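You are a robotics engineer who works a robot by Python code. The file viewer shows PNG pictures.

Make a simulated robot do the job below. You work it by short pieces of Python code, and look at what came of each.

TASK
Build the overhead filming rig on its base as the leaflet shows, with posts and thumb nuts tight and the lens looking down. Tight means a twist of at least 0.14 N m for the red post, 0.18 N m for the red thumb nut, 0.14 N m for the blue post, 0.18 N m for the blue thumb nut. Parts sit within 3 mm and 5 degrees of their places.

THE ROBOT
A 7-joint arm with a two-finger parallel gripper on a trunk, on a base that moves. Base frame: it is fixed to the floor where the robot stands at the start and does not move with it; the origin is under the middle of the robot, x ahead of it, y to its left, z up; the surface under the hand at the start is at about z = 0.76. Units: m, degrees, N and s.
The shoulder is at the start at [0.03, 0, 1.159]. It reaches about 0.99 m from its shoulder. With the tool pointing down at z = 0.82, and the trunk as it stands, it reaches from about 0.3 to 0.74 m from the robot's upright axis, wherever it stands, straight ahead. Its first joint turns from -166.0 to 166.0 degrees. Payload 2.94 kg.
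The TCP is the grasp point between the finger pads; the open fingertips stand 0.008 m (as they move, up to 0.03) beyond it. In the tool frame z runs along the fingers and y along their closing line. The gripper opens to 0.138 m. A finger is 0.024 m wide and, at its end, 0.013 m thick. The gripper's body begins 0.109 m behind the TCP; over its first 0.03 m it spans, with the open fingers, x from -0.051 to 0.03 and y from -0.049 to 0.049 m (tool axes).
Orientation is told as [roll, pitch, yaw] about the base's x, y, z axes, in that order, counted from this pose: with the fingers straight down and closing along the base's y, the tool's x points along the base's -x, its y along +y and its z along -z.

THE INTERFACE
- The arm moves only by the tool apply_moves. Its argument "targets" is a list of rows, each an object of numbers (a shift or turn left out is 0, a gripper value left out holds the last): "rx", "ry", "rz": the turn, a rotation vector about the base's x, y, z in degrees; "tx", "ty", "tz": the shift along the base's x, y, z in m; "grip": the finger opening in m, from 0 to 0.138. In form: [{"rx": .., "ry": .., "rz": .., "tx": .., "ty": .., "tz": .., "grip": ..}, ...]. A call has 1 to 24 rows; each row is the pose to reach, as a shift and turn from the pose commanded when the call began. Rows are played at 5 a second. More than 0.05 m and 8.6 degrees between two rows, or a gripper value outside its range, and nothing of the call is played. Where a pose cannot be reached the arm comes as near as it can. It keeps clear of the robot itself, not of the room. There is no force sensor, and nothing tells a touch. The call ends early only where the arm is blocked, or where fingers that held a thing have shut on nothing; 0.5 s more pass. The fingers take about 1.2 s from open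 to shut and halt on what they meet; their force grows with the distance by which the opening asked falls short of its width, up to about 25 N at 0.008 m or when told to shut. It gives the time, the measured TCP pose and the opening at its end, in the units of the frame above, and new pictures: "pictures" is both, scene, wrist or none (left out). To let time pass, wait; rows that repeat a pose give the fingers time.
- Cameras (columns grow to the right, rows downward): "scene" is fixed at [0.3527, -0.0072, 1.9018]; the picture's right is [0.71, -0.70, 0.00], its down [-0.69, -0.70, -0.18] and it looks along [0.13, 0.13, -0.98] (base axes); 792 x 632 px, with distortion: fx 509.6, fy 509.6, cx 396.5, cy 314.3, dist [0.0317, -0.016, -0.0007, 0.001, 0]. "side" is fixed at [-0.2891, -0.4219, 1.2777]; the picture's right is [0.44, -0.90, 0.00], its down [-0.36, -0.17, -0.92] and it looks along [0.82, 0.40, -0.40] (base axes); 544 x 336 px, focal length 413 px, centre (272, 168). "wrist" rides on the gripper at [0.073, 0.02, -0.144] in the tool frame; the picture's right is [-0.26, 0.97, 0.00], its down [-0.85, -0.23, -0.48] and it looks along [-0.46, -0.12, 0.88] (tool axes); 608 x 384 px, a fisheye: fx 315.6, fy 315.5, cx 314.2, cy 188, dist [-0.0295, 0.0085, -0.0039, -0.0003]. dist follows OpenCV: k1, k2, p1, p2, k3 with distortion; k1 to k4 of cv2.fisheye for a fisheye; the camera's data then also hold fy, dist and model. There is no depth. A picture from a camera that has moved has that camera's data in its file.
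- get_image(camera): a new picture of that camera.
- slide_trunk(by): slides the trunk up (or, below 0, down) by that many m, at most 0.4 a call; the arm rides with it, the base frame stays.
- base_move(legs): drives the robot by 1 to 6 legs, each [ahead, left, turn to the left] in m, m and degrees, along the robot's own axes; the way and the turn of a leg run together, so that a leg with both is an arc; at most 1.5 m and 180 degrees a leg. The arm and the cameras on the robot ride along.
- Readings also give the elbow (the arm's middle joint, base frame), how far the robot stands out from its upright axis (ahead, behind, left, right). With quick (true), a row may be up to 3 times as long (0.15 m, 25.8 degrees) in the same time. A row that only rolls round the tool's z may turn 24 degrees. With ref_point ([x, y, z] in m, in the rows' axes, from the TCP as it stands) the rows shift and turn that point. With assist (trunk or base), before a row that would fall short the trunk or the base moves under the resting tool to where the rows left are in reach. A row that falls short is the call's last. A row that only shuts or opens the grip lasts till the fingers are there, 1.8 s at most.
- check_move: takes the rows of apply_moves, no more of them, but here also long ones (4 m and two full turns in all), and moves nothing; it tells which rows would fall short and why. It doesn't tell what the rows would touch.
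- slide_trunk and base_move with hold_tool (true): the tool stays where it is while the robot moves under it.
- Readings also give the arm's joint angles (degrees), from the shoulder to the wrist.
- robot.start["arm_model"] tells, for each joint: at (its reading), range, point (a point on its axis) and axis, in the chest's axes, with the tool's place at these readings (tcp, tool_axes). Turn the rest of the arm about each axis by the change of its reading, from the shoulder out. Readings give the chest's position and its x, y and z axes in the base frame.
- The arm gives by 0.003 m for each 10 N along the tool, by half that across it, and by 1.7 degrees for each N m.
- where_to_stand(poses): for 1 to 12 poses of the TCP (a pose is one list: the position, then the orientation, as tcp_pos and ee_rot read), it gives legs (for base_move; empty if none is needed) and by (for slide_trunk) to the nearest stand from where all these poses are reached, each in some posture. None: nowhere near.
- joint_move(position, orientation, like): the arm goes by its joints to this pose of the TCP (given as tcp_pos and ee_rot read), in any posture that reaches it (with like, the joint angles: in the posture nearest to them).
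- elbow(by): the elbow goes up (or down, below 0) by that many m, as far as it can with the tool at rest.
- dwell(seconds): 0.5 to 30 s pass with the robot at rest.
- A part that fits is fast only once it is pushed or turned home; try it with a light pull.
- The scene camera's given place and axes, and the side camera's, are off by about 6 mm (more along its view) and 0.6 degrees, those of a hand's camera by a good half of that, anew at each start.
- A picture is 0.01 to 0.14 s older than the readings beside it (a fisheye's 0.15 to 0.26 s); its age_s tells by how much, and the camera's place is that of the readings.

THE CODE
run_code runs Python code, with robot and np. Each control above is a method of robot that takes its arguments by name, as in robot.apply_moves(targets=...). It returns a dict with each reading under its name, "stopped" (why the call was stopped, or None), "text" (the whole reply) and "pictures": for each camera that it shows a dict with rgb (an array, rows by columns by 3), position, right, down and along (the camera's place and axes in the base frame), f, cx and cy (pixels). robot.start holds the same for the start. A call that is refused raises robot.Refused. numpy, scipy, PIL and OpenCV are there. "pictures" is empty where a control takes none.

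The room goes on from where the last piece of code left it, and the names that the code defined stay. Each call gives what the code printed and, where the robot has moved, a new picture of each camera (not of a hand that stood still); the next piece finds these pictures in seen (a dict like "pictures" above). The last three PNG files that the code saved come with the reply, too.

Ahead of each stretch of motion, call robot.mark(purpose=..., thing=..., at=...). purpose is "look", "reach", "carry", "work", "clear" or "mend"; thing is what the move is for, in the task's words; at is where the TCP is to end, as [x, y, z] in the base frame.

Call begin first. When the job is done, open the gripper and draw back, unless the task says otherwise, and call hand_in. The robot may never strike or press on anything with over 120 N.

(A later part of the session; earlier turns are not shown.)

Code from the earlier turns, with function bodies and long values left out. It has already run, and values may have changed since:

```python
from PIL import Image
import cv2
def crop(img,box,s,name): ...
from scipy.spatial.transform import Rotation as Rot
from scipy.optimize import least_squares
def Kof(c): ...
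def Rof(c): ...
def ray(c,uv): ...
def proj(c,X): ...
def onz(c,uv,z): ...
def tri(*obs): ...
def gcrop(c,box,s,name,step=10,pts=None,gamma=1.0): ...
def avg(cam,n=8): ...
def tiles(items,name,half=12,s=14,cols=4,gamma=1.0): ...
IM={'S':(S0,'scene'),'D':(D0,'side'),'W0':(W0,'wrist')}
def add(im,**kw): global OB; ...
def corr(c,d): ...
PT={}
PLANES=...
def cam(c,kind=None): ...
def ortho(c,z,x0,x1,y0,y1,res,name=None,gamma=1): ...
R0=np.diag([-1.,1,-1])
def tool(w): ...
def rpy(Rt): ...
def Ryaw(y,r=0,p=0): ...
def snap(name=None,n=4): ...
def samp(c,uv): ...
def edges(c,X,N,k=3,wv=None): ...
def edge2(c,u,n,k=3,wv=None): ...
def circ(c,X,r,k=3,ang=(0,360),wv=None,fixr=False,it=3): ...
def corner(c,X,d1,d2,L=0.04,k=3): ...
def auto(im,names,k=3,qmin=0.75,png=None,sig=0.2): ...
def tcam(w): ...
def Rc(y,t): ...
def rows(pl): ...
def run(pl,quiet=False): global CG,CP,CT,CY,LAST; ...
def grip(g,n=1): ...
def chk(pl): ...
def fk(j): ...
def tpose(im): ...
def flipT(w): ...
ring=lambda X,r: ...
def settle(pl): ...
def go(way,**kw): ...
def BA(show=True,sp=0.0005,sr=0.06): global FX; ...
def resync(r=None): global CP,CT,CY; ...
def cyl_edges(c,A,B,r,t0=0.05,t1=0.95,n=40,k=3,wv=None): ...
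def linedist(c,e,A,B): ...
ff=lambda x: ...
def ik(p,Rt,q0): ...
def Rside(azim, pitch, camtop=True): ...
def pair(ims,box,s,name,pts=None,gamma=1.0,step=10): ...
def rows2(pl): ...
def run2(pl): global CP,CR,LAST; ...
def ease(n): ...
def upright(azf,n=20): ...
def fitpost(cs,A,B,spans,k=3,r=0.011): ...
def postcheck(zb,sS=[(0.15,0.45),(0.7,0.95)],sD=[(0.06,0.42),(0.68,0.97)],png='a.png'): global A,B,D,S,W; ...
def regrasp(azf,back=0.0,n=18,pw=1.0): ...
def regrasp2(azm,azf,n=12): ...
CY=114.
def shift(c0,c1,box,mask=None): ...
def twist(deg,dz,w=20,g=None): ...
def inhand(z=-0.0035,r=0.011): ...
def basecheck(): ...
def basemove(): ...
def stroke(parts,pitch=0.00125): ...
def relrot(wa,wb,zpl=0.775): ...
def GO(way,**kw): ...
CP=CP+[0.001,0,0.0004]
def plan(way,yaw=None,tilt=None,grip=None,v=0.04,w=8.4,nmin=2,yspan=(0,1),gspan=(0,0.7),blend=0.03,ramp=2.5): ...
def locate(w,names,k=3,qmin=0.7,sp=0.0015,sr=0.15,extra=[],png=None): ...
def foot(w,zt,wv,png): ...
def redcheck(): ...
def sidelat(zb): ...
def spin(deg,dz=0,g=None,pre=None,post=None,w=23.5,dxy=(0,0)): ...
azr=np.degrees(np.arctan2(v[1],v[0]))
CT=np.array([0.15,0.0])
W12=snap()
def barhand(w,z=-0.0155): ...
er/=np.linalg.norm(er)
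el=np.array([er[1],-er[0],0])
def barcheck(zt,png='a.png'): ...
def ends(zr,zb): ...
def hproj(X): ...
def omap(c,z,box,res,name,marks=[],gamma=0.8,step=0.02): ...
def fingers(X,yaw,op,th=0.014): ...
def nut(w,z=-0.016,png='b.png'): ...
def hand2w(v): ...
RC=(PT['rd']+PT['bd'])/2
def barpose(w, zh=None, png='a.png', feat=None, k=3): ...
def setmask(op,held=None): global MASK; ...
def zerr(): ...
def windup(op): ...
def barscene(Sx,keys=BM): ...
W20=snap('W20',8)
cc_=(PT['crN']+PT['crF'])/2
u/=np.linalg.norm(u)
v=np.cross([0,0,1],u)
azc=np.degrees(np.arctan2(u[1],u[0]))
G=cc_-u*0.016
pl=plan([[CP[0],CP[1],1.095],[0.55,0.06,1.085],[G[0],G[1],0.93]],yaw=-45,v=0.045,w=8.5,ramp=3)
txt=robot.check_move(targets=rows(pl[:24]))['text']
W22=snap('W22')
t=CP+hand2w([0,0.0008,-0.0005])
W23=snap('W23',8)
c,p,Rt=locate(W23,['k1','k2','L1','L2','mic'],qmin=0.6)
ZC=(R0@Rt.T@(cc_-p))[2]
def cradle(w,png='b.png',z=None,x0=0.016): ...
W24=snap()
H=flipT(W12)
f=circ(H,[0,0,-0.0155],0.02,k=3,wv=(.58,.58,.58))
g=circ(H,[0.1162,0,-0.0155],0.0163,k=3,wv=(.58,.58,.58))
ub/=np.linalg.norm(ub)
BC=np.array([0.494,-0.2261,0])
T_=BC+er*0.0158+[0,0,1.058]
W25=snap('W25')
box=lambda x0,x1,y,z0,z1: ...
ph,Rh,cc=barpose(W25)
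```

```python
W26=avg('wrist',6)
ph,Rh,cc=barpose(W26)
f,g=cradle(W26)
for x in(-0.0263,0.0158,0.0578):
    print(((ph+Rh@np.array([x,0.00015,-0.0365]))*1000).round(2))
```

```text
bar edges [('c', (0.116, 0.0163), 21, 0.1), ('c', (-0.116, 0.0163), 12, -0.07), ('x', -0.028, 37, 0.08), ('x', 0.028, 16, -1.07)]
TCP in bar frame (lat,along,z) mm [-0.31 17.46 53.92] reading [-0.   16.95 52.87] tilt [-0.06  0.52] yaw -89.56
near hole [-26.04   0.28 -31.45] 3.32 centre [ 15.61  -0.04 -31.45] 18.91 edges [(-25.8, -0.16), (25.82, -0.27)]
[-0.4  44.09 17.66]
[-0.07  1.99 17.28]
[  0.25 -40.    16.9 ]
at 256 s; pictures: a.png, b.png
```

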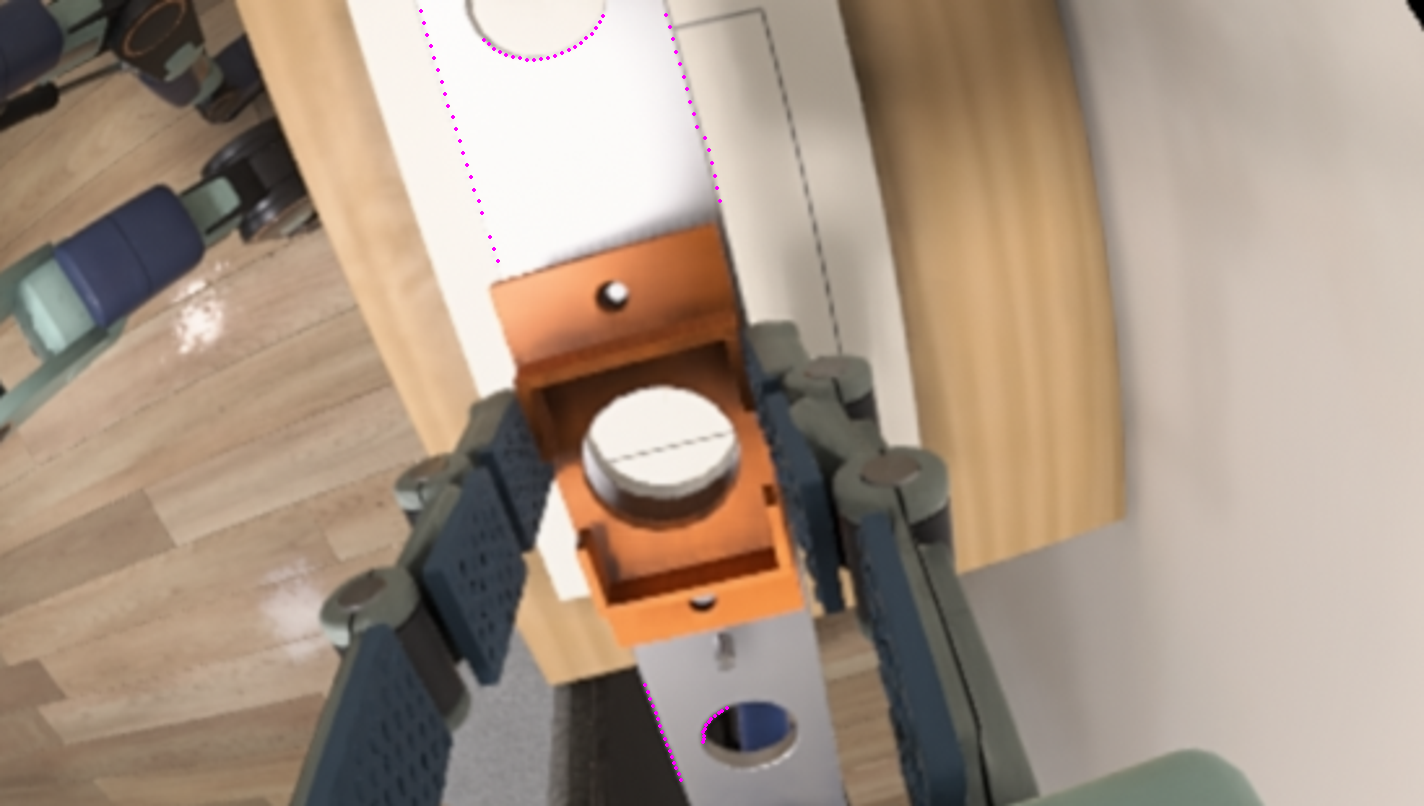

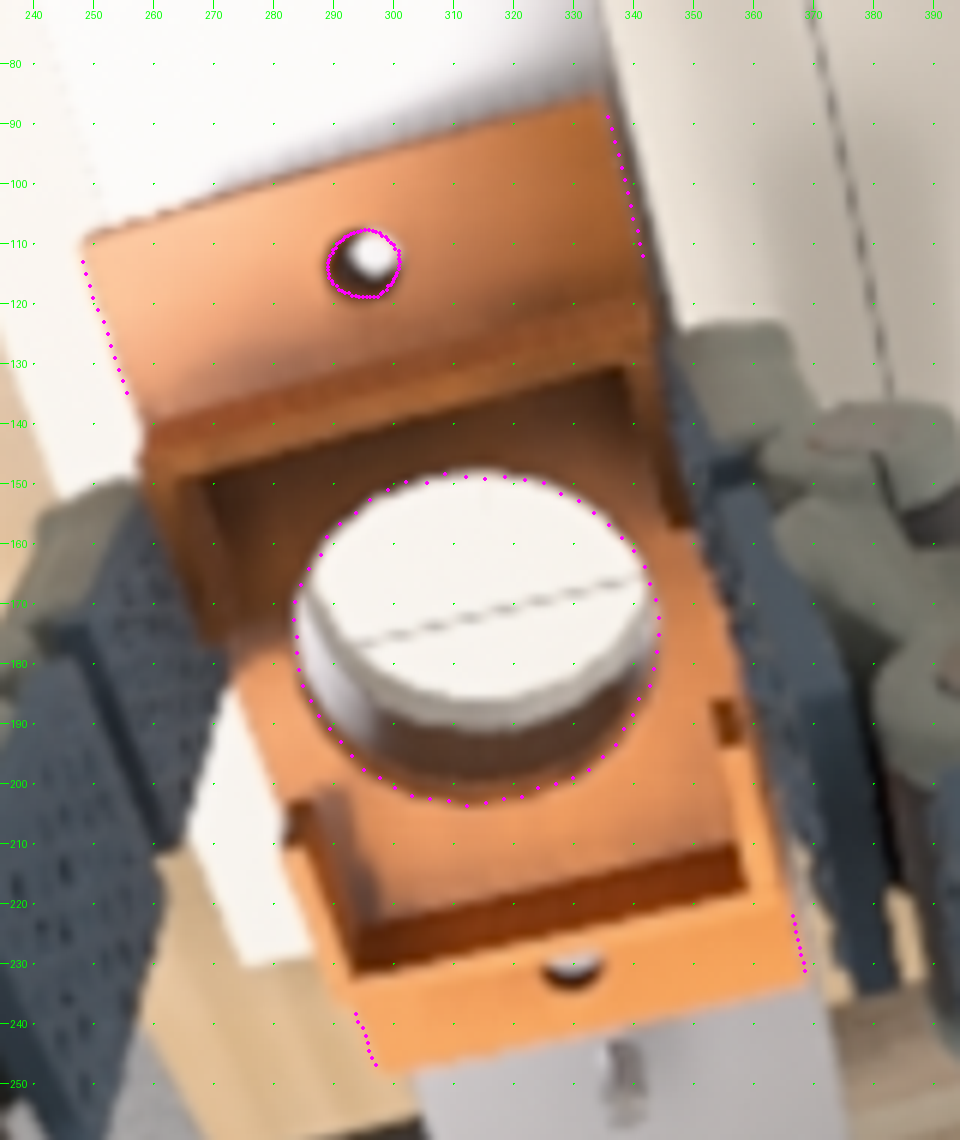

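```python
H=flipT(W26)
for uv in[(296.0,111.7)]:
    print(onz(H,uv,-0.0439)*1000)
pp=np.vstack([proj(cc,ring([0,0.042,0.010],0.003)),proj(cc,ring([0,-0.042,0.010],0.003))])
gcrop(W26,(280,98,312,128),30,'a.png',step=2,pts=np.vstack([pp,proj(H,ring([-0.0263,0.00015,-0.0365],0.0035))]),gamma=0.7)
gcrop(W26,(280,98,312,128),30,'b.png',step=2,gamma=0.7)
```

```text
[-24.0318  -0.45   -43.9   ]
at 256 s; pictures: a.png, b.png
```

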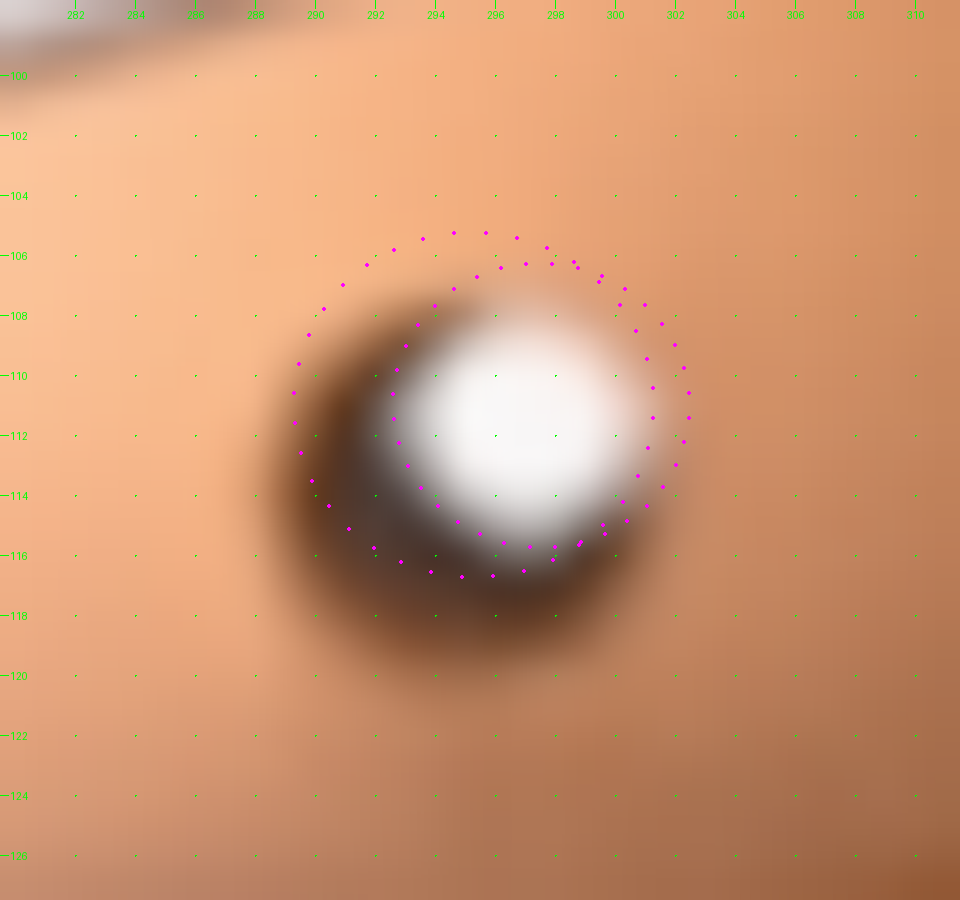

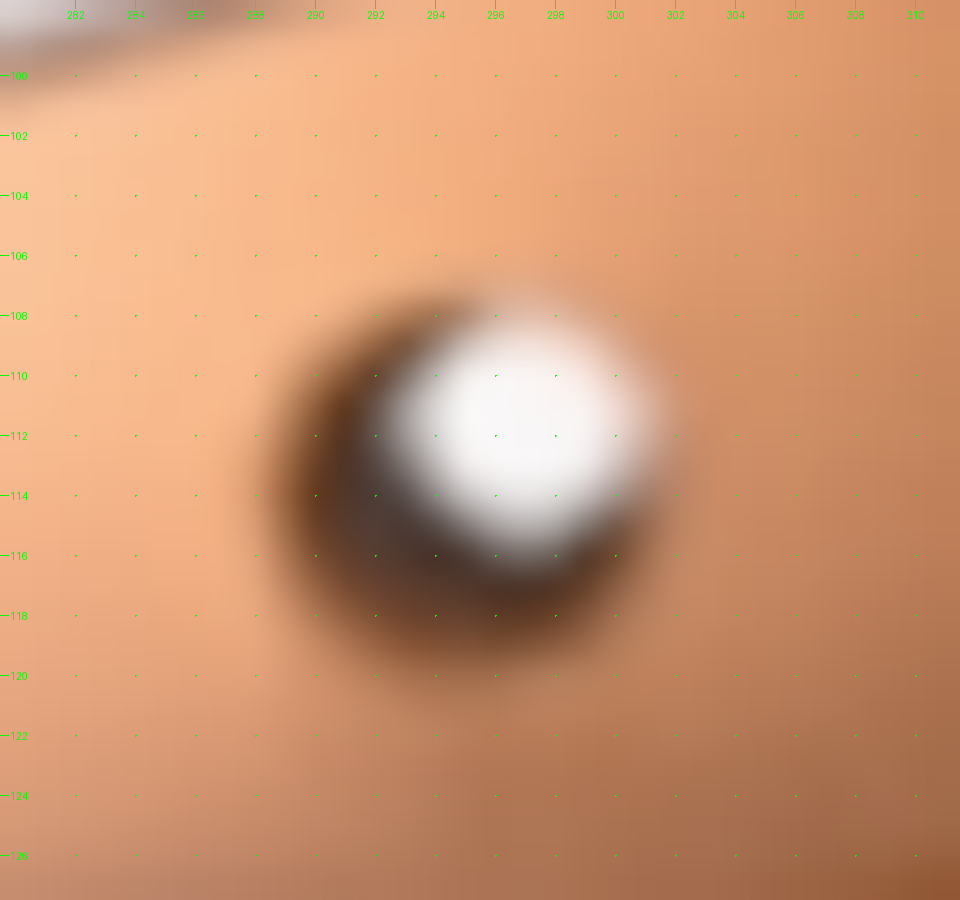

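```python
t=CP-er*0.002; t[2]=1.052
robot.mark(purpose='carry',thing='cradle',at=[float(t[0]),float(t[1]),1.041])
a=t.copy();a[2]=1.0545
run([(a,CY-0.25,CT,0.0),(t,CY-0.25,CT,0.0)])
W26=avg('wrist',6)
ph,Rh,cc=barpose(W26,png=None)
for x in(-0.0263,0.0158,0.0578):
    print(((ph+Rh@np.array([x,0.00015,-0.0365]))*1000).round(2))
H=flipT(W26)
pp=np.vstack([proj(cc,ring([0,0.042,0.010],0.003))])
gcrop(W26,(280,98,312,128),30,'a.png',step=2,pts=np.vstack([pp,proj(H,ring([-0.0263,0.00015,-0.0365],0.0035))]),gamma=0.7)
```

```text
t 256.6 cmd [ 0.4984 -0.213   1.052 ] -108.9 err cam [-1.5  0.2 -0.1] [ 0.04  0.13 -0.01] read [ 0.2  0.  -0.7] [-0.1, 0.0, -108.9] open 0.0494 j [17.4, 34.5, -34.2, 86.3, 20.4, 65.6, 53.4] trunk 0.075
bar edges [('c', (0.116, 0.0163), 20, -0.1), ('c', (-0.116, 0.0163), 12, -0.03), ('x', -0.028, 29, 0.0), ('x', 0.028, 14, 0.01)]
TCP in bar frame (lat,along,z) mm [ 0.2  16.38 48.2 ] reading [-1.11 15.16 45.94] tilt [-0.23  0.08] yaw -89.86
[ 0.14 42.73 11.73]
[ 0.24  0.63 11.68]
[  0.34 -41.37  11.62]
at 257 s; pictures: scene, wrist, side, a.png
```

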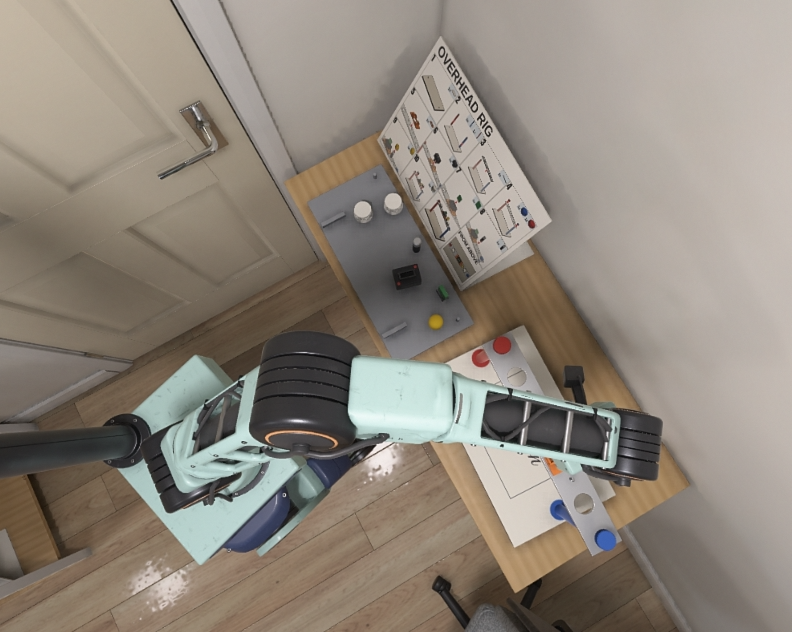

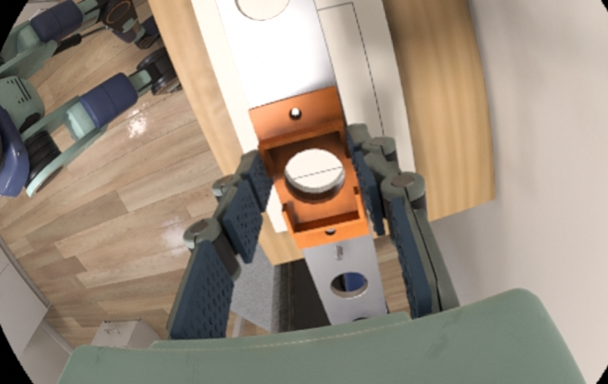

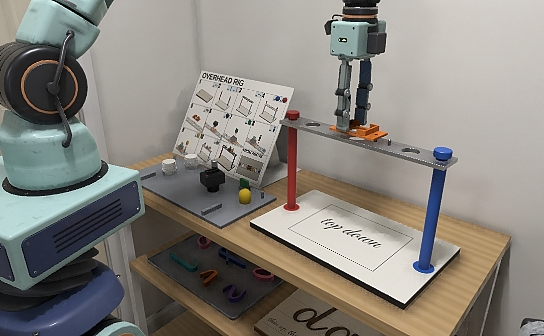

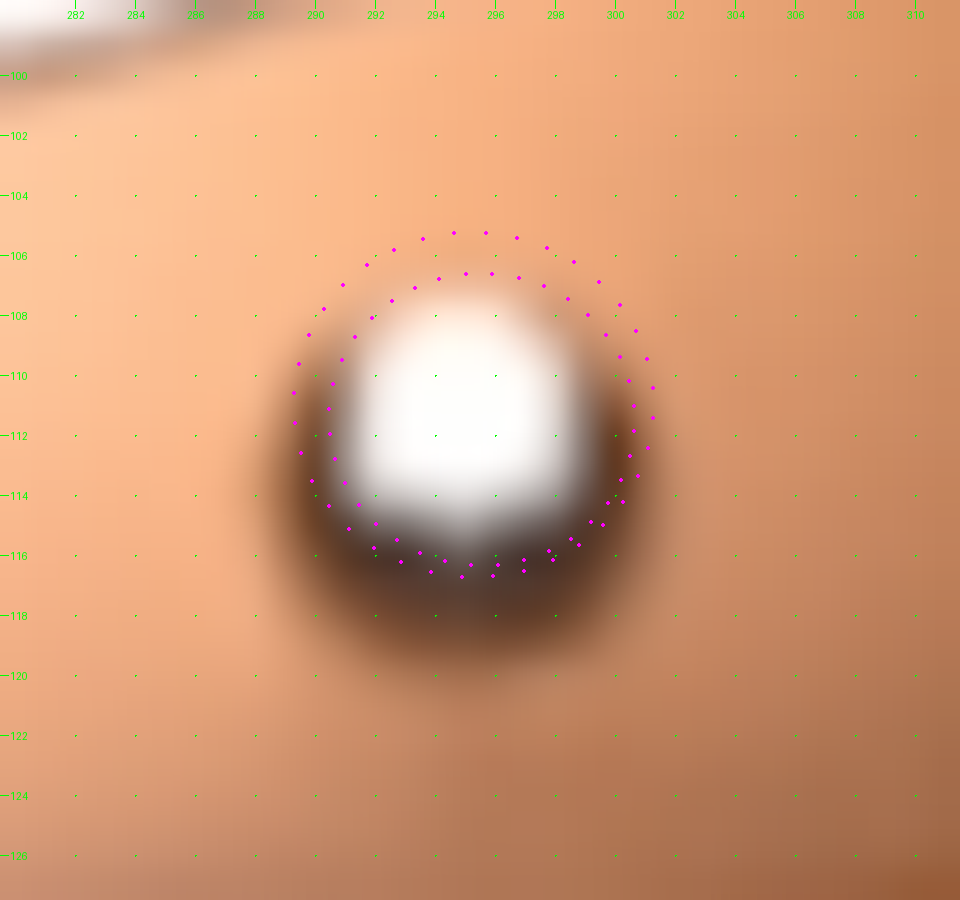

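```python
t=CP-er*0.0004-el*0.0001; a=t.copy();a[2]=1.0505;t[2]=1.046
run([(a,CY,CT,0.0),(t,CY,CT,0.0)]);print(zerr())
if zerr()<0.0013:
    t=t.copy();t[2]=1.0405
    run([(t,CY,CT,0.0)]);print(zerr())
W27=avg('wrist',6)
ph,Rh,cc=barpose(W27,png=None)
f,g=cradle(W27)
D=avg('side',6);gcrop(D,(310,100,410,160),10,'a.png',step=0)
```

```text
t 257.3 cmd [ 0.4982 -0.2134  1.046 ] -108.9 err cam [ 0.1 -0.3 -0.4] [ 0.06  0.11 -0.03] read [ 0.4  1.5 -0.6] [-0.1, 0.1, -108.9] open 0.0494 j [17.6, 34.9, -34.0, 86.7, 20.7, 64.9, 53.1] trunk 0.075
-0.0004913262382642003
t 257.9 cmd [ 0.4982 -0.2134  1.0405] -108.9 err cam [-1.1  0.5  2.1] [ 0.13  0.   -0.06] read [1.7 0.7 1.3] [0.0, 0.0, -108.8] open 0.0494 j [17.8, 35.2, -33.8, 86.8, 20.9, 64.5, 53.0] trunk 0.075
0.0016815296344707686
bar edges [('c', (0.116, 0.0163), 19, -0.01), ('c', (-0.116, 0.0163), 12, 0.0), ('x', -0.028, 35, 0.01), ('x', 0.028, 13, 0.08)]
TCP in bar frame (lat,along,z) mm [ 0.57 16.24 37.51] reading [-0.84 15.19 36.56] tilt [-0.17  0.23] yaw -89.86
near hole [-25.66   0.2  -31.45] 3.5 centre [ 15.27   0.01 -31.45] 18.83 edges [(-25.53, -0.05), (25.77, -0.14)]
at 258 s; pictures: scene, wrist, side, b.png, a.png
```

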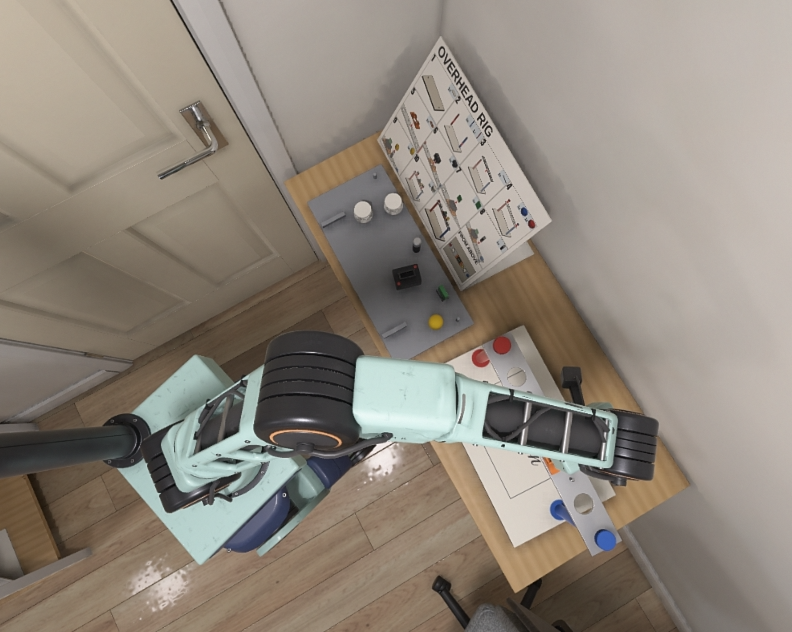

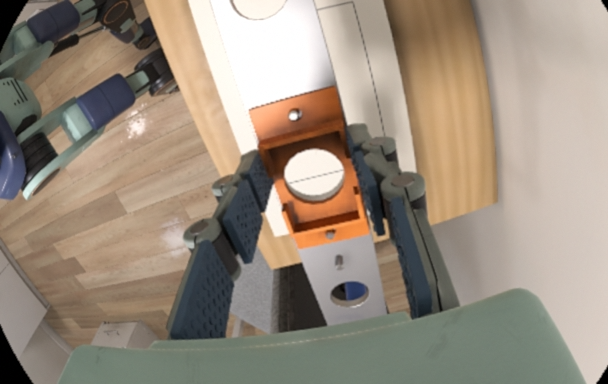

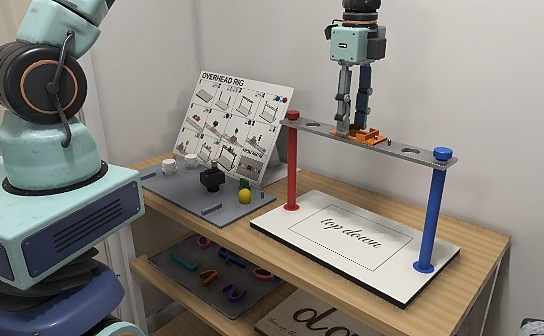

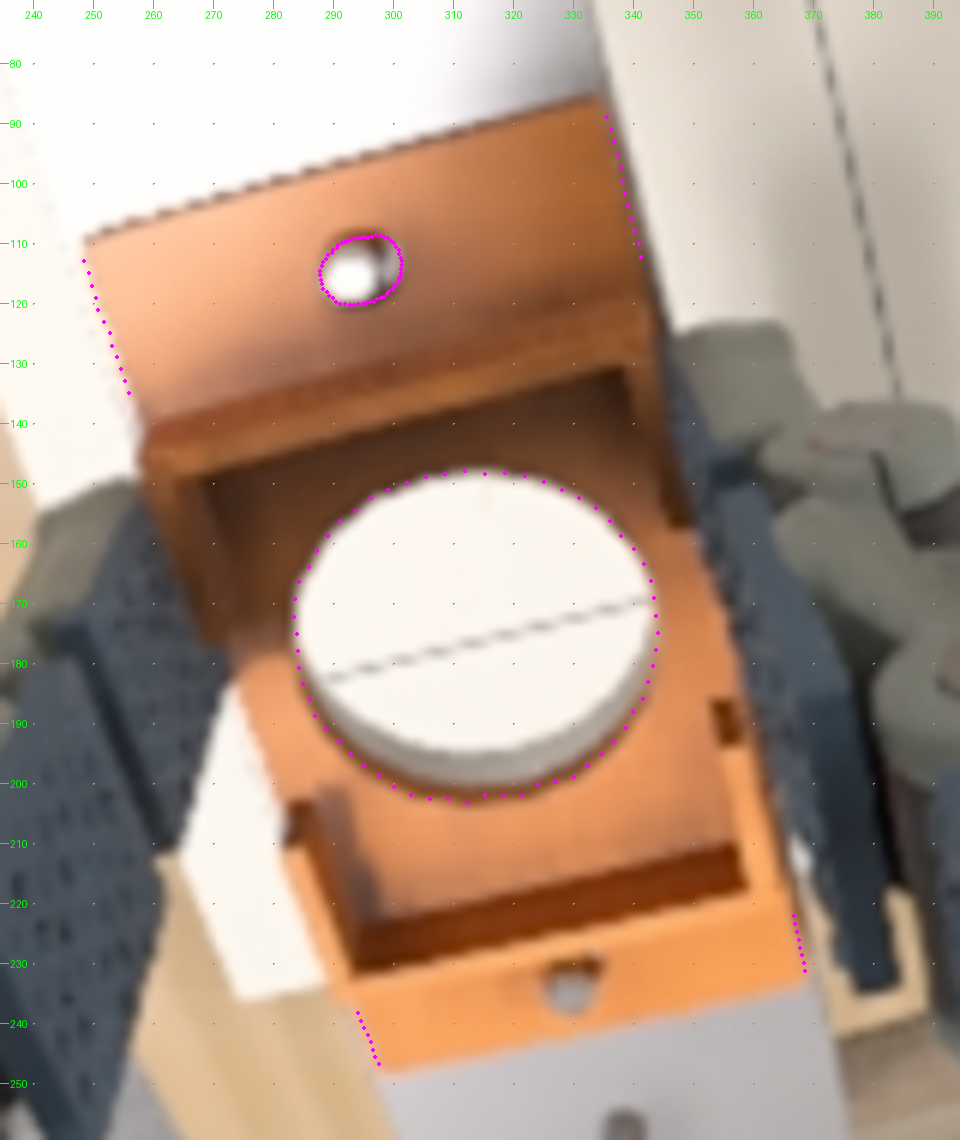

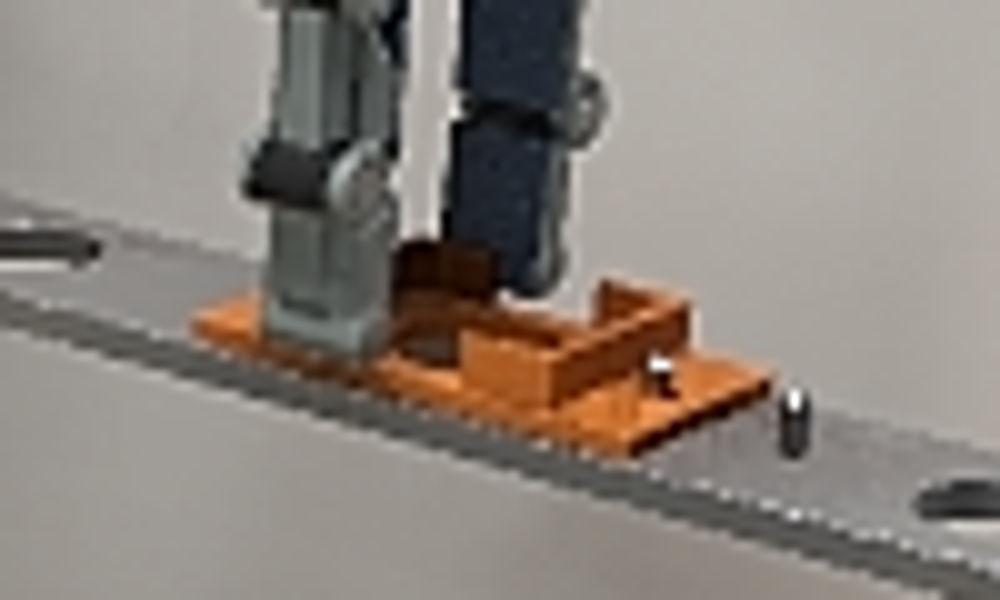

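```python
S=avg('scene',24)
src=np.float32([[441,37],[551,221],[463,290],[378,138]]);dst=np.float32([[0,0],[1500,0],[1500,1060],[0,1060]])
Hm=cv2.getPerspectiveTransform(src,dst)
im=cv2.warpPerspective(S['rgb'].astype(np.float32),Hm,(1500,1060),flags=cv2.INTER_LANCZOS4)
Image.fromarray((im*1.2).clip(0,255).astype(np.uint8)).save('a.png')
Image.fromarray(np.asarray(W20['rgb']).clip(0,255).astype(np.uint8)).resize((1520,960),Image.BICUBIC).save('b.png')
Image.fromarray(np.asarray(W23['rgb']).clip(0,255).astype(np.uint8)).resize((1520,960),Image.BICUBIC).save('c.png')
print([k for k in IM])
```

```text
['S', 'D', 'W0', 'W1', 'S1', 'W2', 'W3', 'W4', 'W5', 'W6', 'W7', 'W8', 'W9', 'W10', 'W11', 'W13', 'W14', 'W15', 'W16', 'S16', 'D16', 'W17', 'W18', 'W19', 'W20', 'W21', 'W22', 'W23', 'W25']
at 258 s; pictures: a.png, b.png, c.png
```

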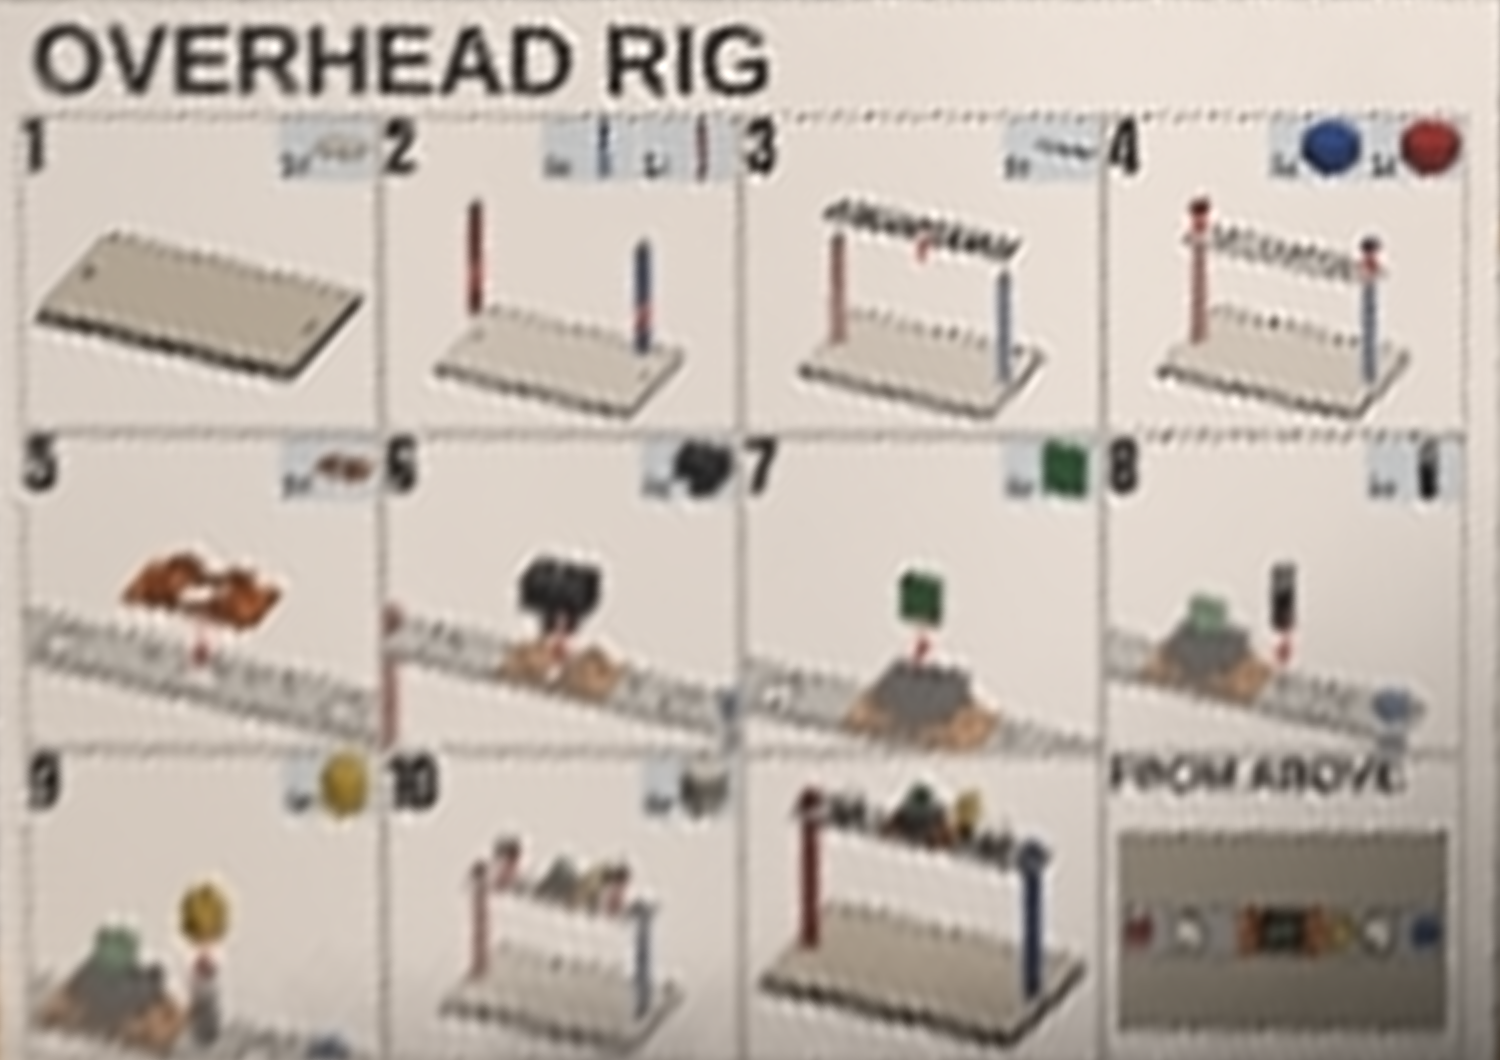

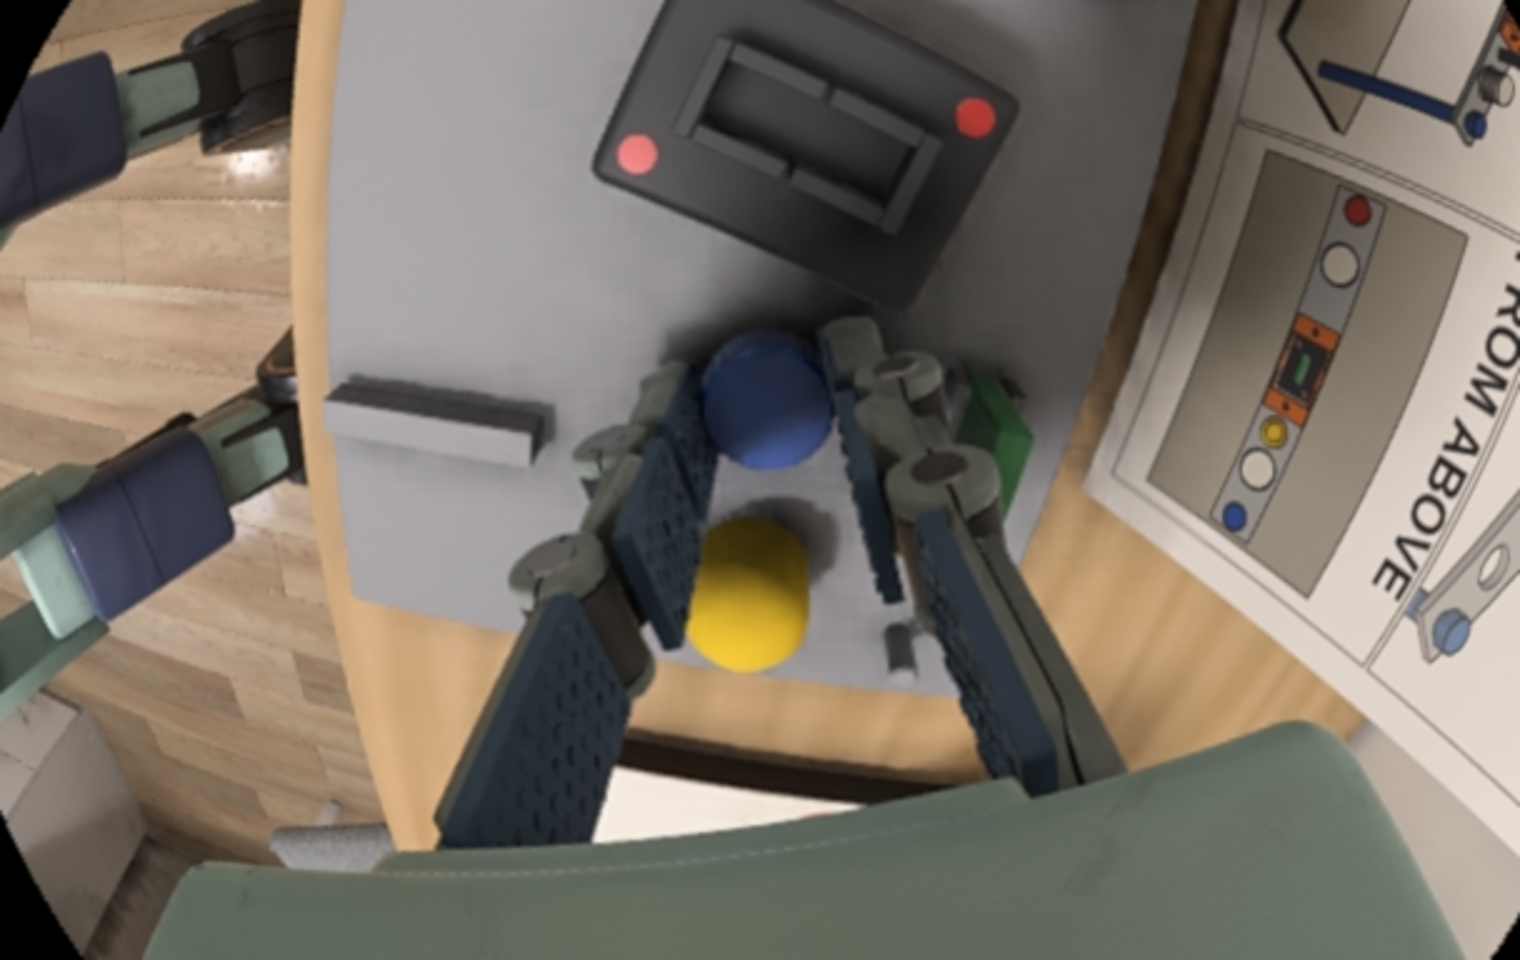

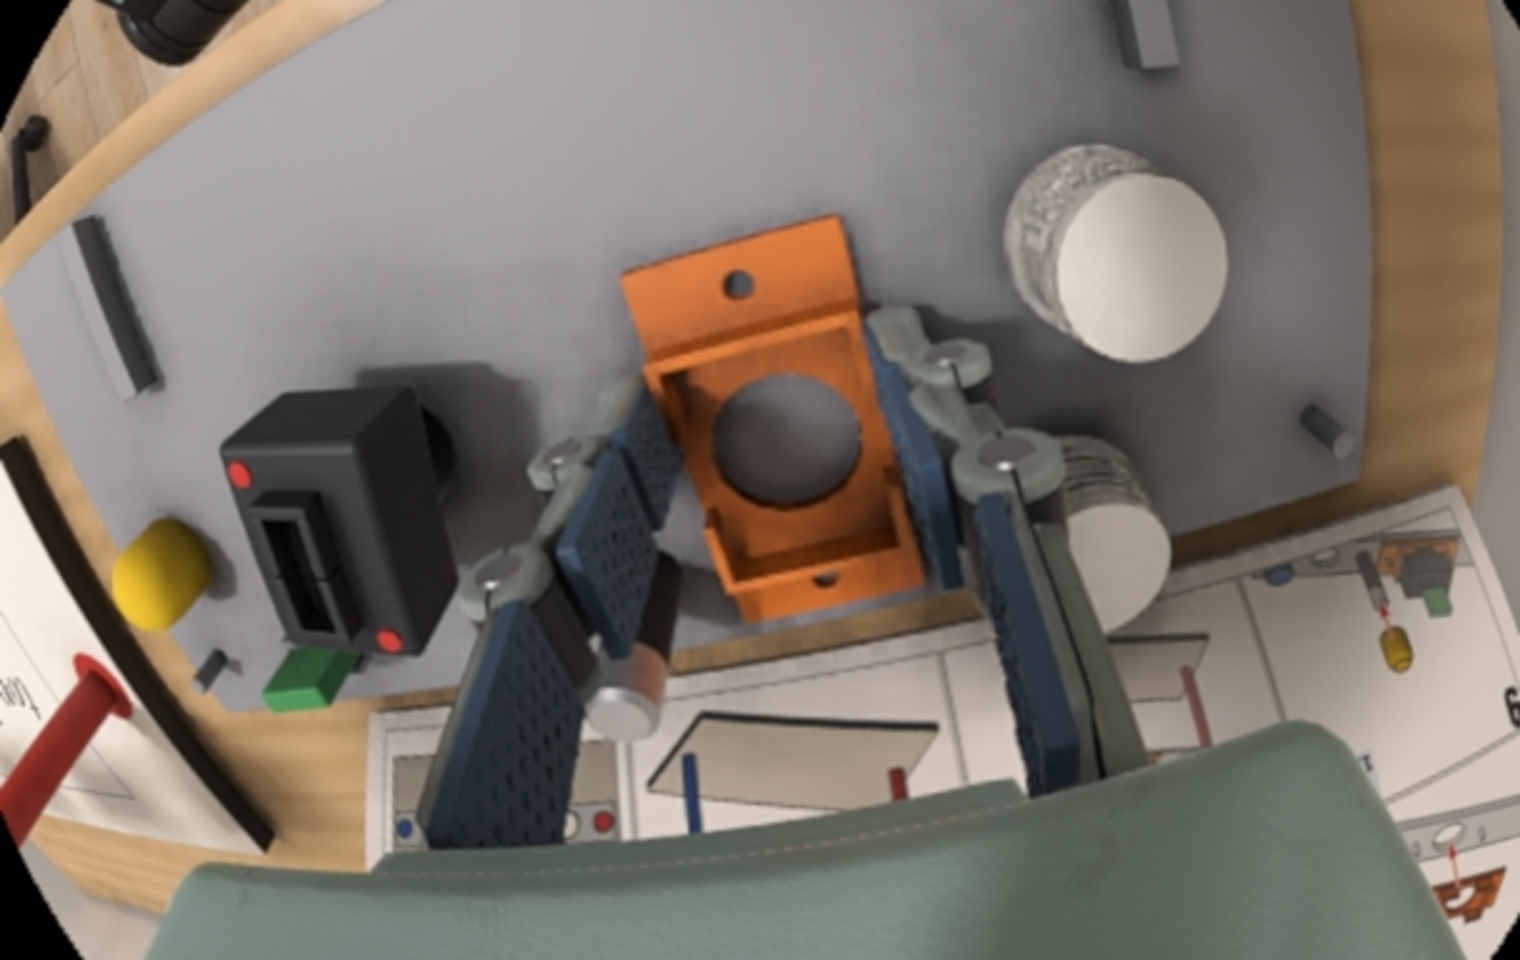

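```python
t=CP.copy();t[2]=1.037
robot.mark(purpose='work',thing='cradle',at=t.tolist())
run([(t,CY,CT,0.0)]);print(zerr())
Wa=avg('wrist',6);ph,Rh,cc=barpose(Wa,png=None)
t=CP.copy();t[2]=1.0432
run([(t,CY,CT,0.0)]);print(zerr())
Wb=avg('wrist',6);ph,Rh,cc=barpose(Wb,png=None)
for nm,b in(('lamp hole far',(325,275,375,312)),('mic pin',(328,250,350,274)),('cradle far wall',(296,212,360,230)),('cradle near',(250,90,290,150))):
    print(nm,shift(W27,Wa,b),shift(W27,Wb,b))
gcrop(Wa,(270,190,400,320),7,'a.png',step=0);gcrop(Wb,(270,190,400,320),7,'b.png',step=0)
```

```text
t 258.3 cmd [ 0.4982 -0.2134  1.037 ] -108.9 err cam [-1.1  0.5  5.6] [ 0.12  0.01 -0.06] read [1.7 0.7 4.7] [-0.1, 0.0, -108.8] open 0.0494 j [17.8, 35.3, -33.8, 86.7, 21.0, 64.5, 53.0] trunk 0.075
0.005137822169371642
bar edges [('c', (0.116, 0.0163), 18, 0.0), ('c', (-0.116, 0.0163), 12, 0.0), ('x', -0.028, 30, 0.01), ('x', 0.028, 13, -0.0)]
TCP in bar frame (lat,along,z) mm [ 0.56 16.19 37.42] reading [-0.86 15.17 36.58] tilt [-0.18  0.21] yaw -89.86
t 258.8 cmd [ 0.4982 -0.2134  1.0432] -108.9 err cam [-1.   0.6 -0.4] [ 0.15  0.05 -0.06] read [ 1.8  0.7 -1.3] [-0.1, 0.0, -108.8] open 0.0494 j [17.7, 35.1, -33.8, 86.9, 20.9, 64.5, 53.0] trunk 0.075
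-0.0008620397989542727
bar edges [('c', (0.116, 0.0163), 19, 0.01), ('c', (-0.116, 0.0163), 12, -0.01), ('x', -0.028, 25, -0.02), ('x', 0.028, 13, 0.07)]
TCP in bar frame (lat,along,z) mm [ 0.59 16.13 37.38] reading [-0.79 15.26 36.78] tilt [-0.22  0.21] yaw -89.87
lamp hole far (array([0.0162, 0.0351]), np.float64(1.8046494895177814)) (array([0.048 , 0.0197]), np.float64(1.7142699130423495))
mic pin (array([-0.0007,  0.1191]), np.float64(1.7169644422250276)) (array([-0.0003,  0.0859]), np.float64(1.637849699337897))
cradle far wall (array([-0.0005,  0.0017]), np.float64(0.6701163699268695)) (array([0.0017, 0.0076]), np.float64(0.8579969356481936))
cradle near (array([ 0.1301, -0.0214]), np.float64(1.6625824917233276)) (array([0.1041, 0.0136]), np.float64(2.5187543730251742))
at 259 s; pictures: scene, wrist, side, a.png, b.png
```

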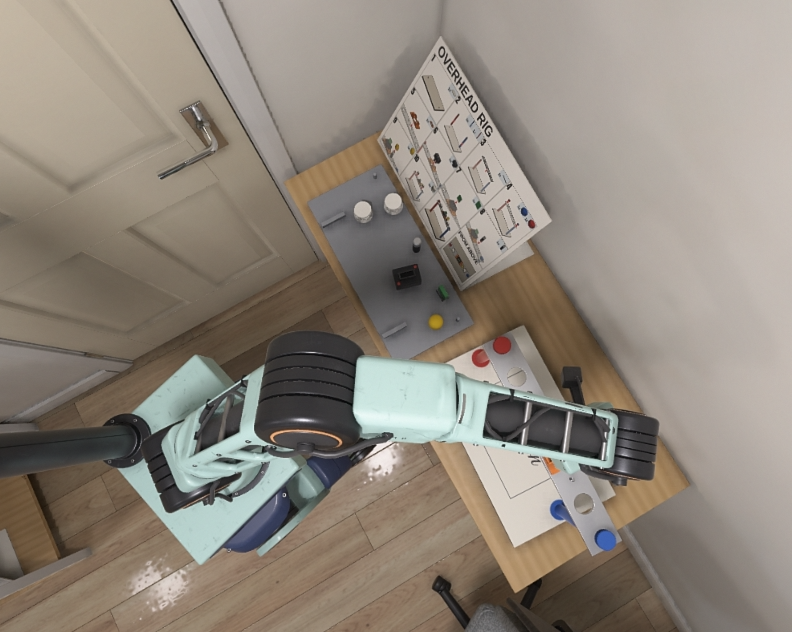

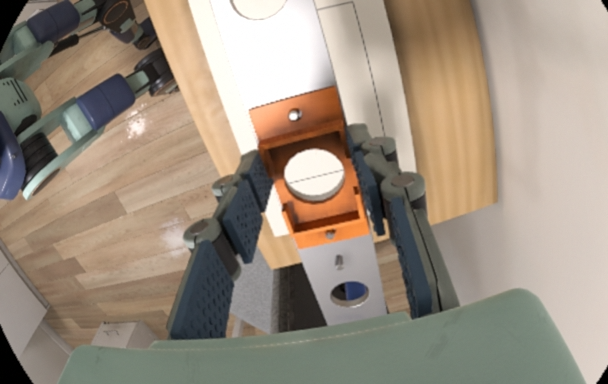

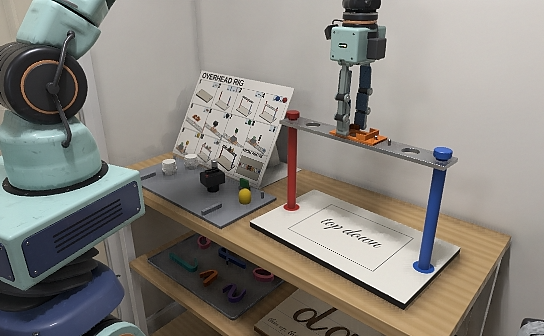

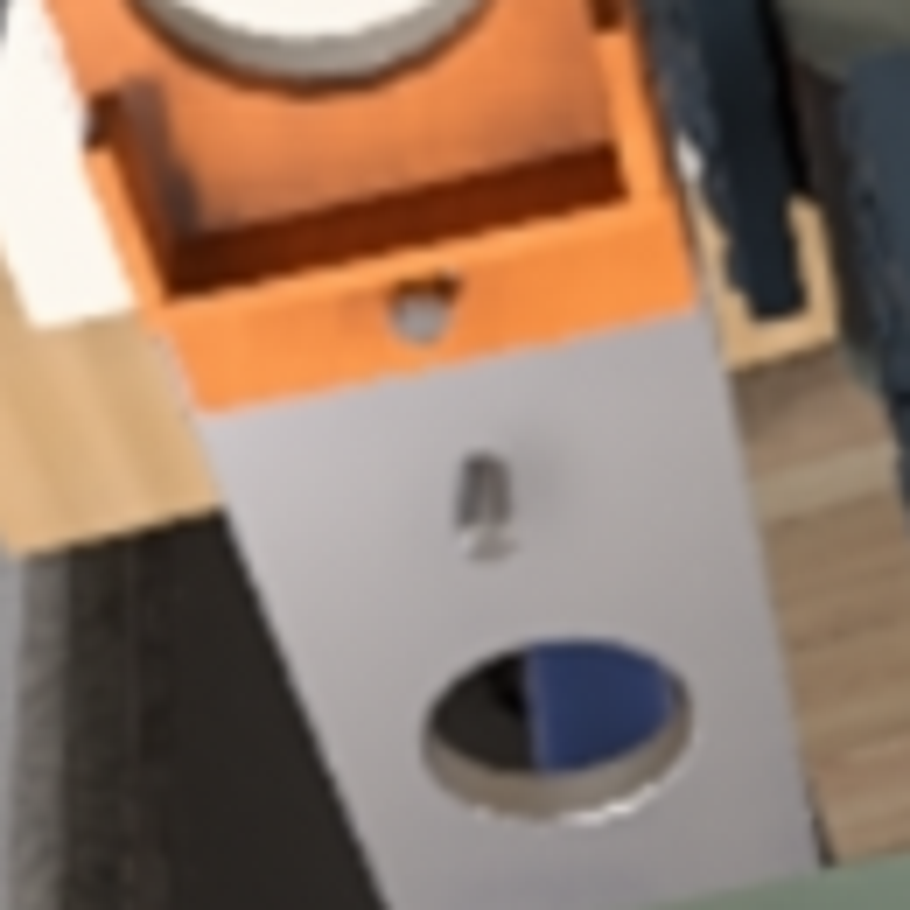

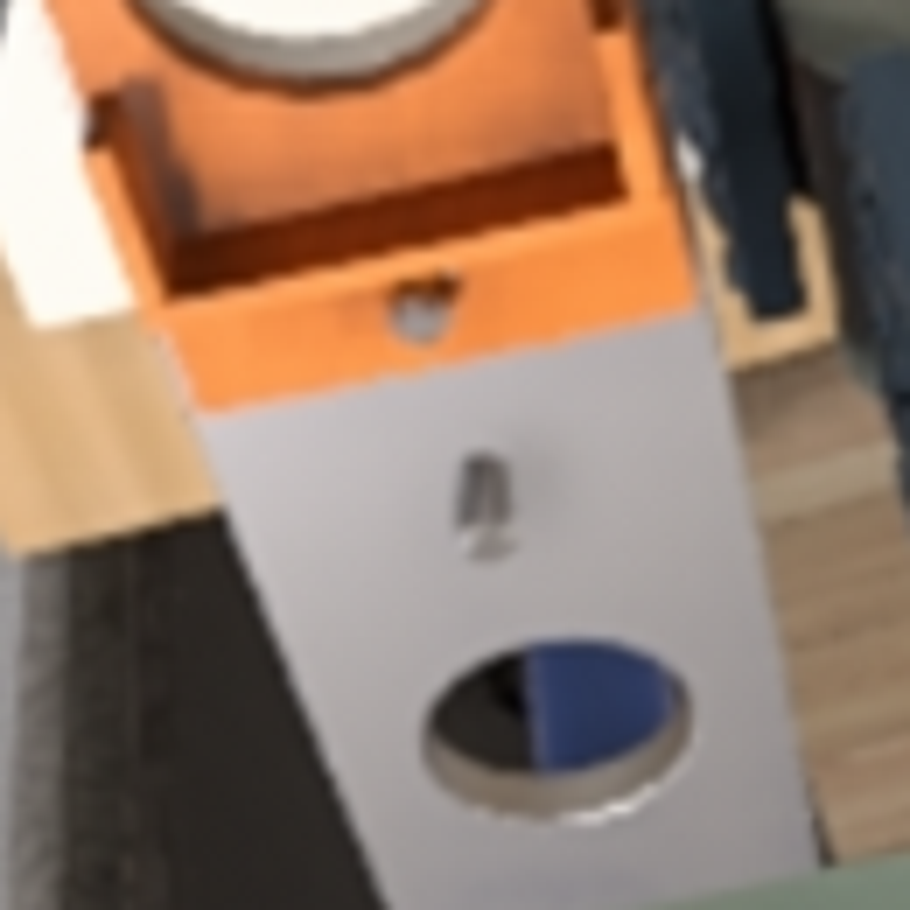

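```python
def segedges(c,A,B,n=20,k=2,t0=0.1,t1=0.9,wv=None):
    A=np.array(A,float);B=np.array(B,float);X=A+np.linspace(t0,t1,n)[:,None]*(B-A);u=proj(c,X)
    t=proj(c,X+(B-A)*1e-3)-u;t/=np.linalg.norm(t,axis=1)[:,None]
    return edge2(c,u,np.c_[-t[:,1],t[:,0]],k,wv)
def segres(c,A,B,e):
    n=np.cross(A-c['position'],B-c['position']);n/=np.linalg.norm(n)
    d=ray(c,e).reshape(-1,3);return (d@n)/np.linalg.norm(d,axis=1)*c['f']
def wire(c,segs,n=14): return np.vstack([proj(c,np.array(A)+np.linspace(0,1,n)[:,None]*(np.array(B)-np.array(A))) for A,B in segs])
def rect(C,az,a,b,z):
    R=Rot.from_euler('z',az,degrees=True);P=[np.r_[C[:2],z]+R.apply([sx*a,sy*b,0]) for sx,sy in((-1,-1),(1,-1),(1,1),(-1,1))]
    return [(P[i],P[(i+1)%4]) for i in range(4)]   # -y, +x, +y, -x sides
def boxw(C,az,a,b,z0,z1):
    r0,r1=rect(C,az,a,b,z0),rect(C,az,a,b,z1);return r1+r0+[(r0[i][0],r1[i][0]) for i in range(4)]
KC=(PT['k1']+PT['k2'])/2;print(KC)
sg=boxw(KC,-31,.029,.021,0.7935,0.8255)
gcrop(W20,(225,0,420,135),7,'a.png',pts=wire(cam('W20'),sg),gamma=0.55)
gcrop(W23,(75,135,205,295),7,'b.png',pts=wire(cam('W23'),sg),gamma=0.5)
u=proj(cam('W22'),KC).astype(int);gcrop(W22,(u[0]-50,u[1]-65,u[0]+80,u[1]+65),8,'c.png',pts=wire(cam('W22'),sg),gamma=0.5)
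```

```text
[0.558  0.178  0.8256]
at 259 s; pictures: a.png, b.png, c.png
```

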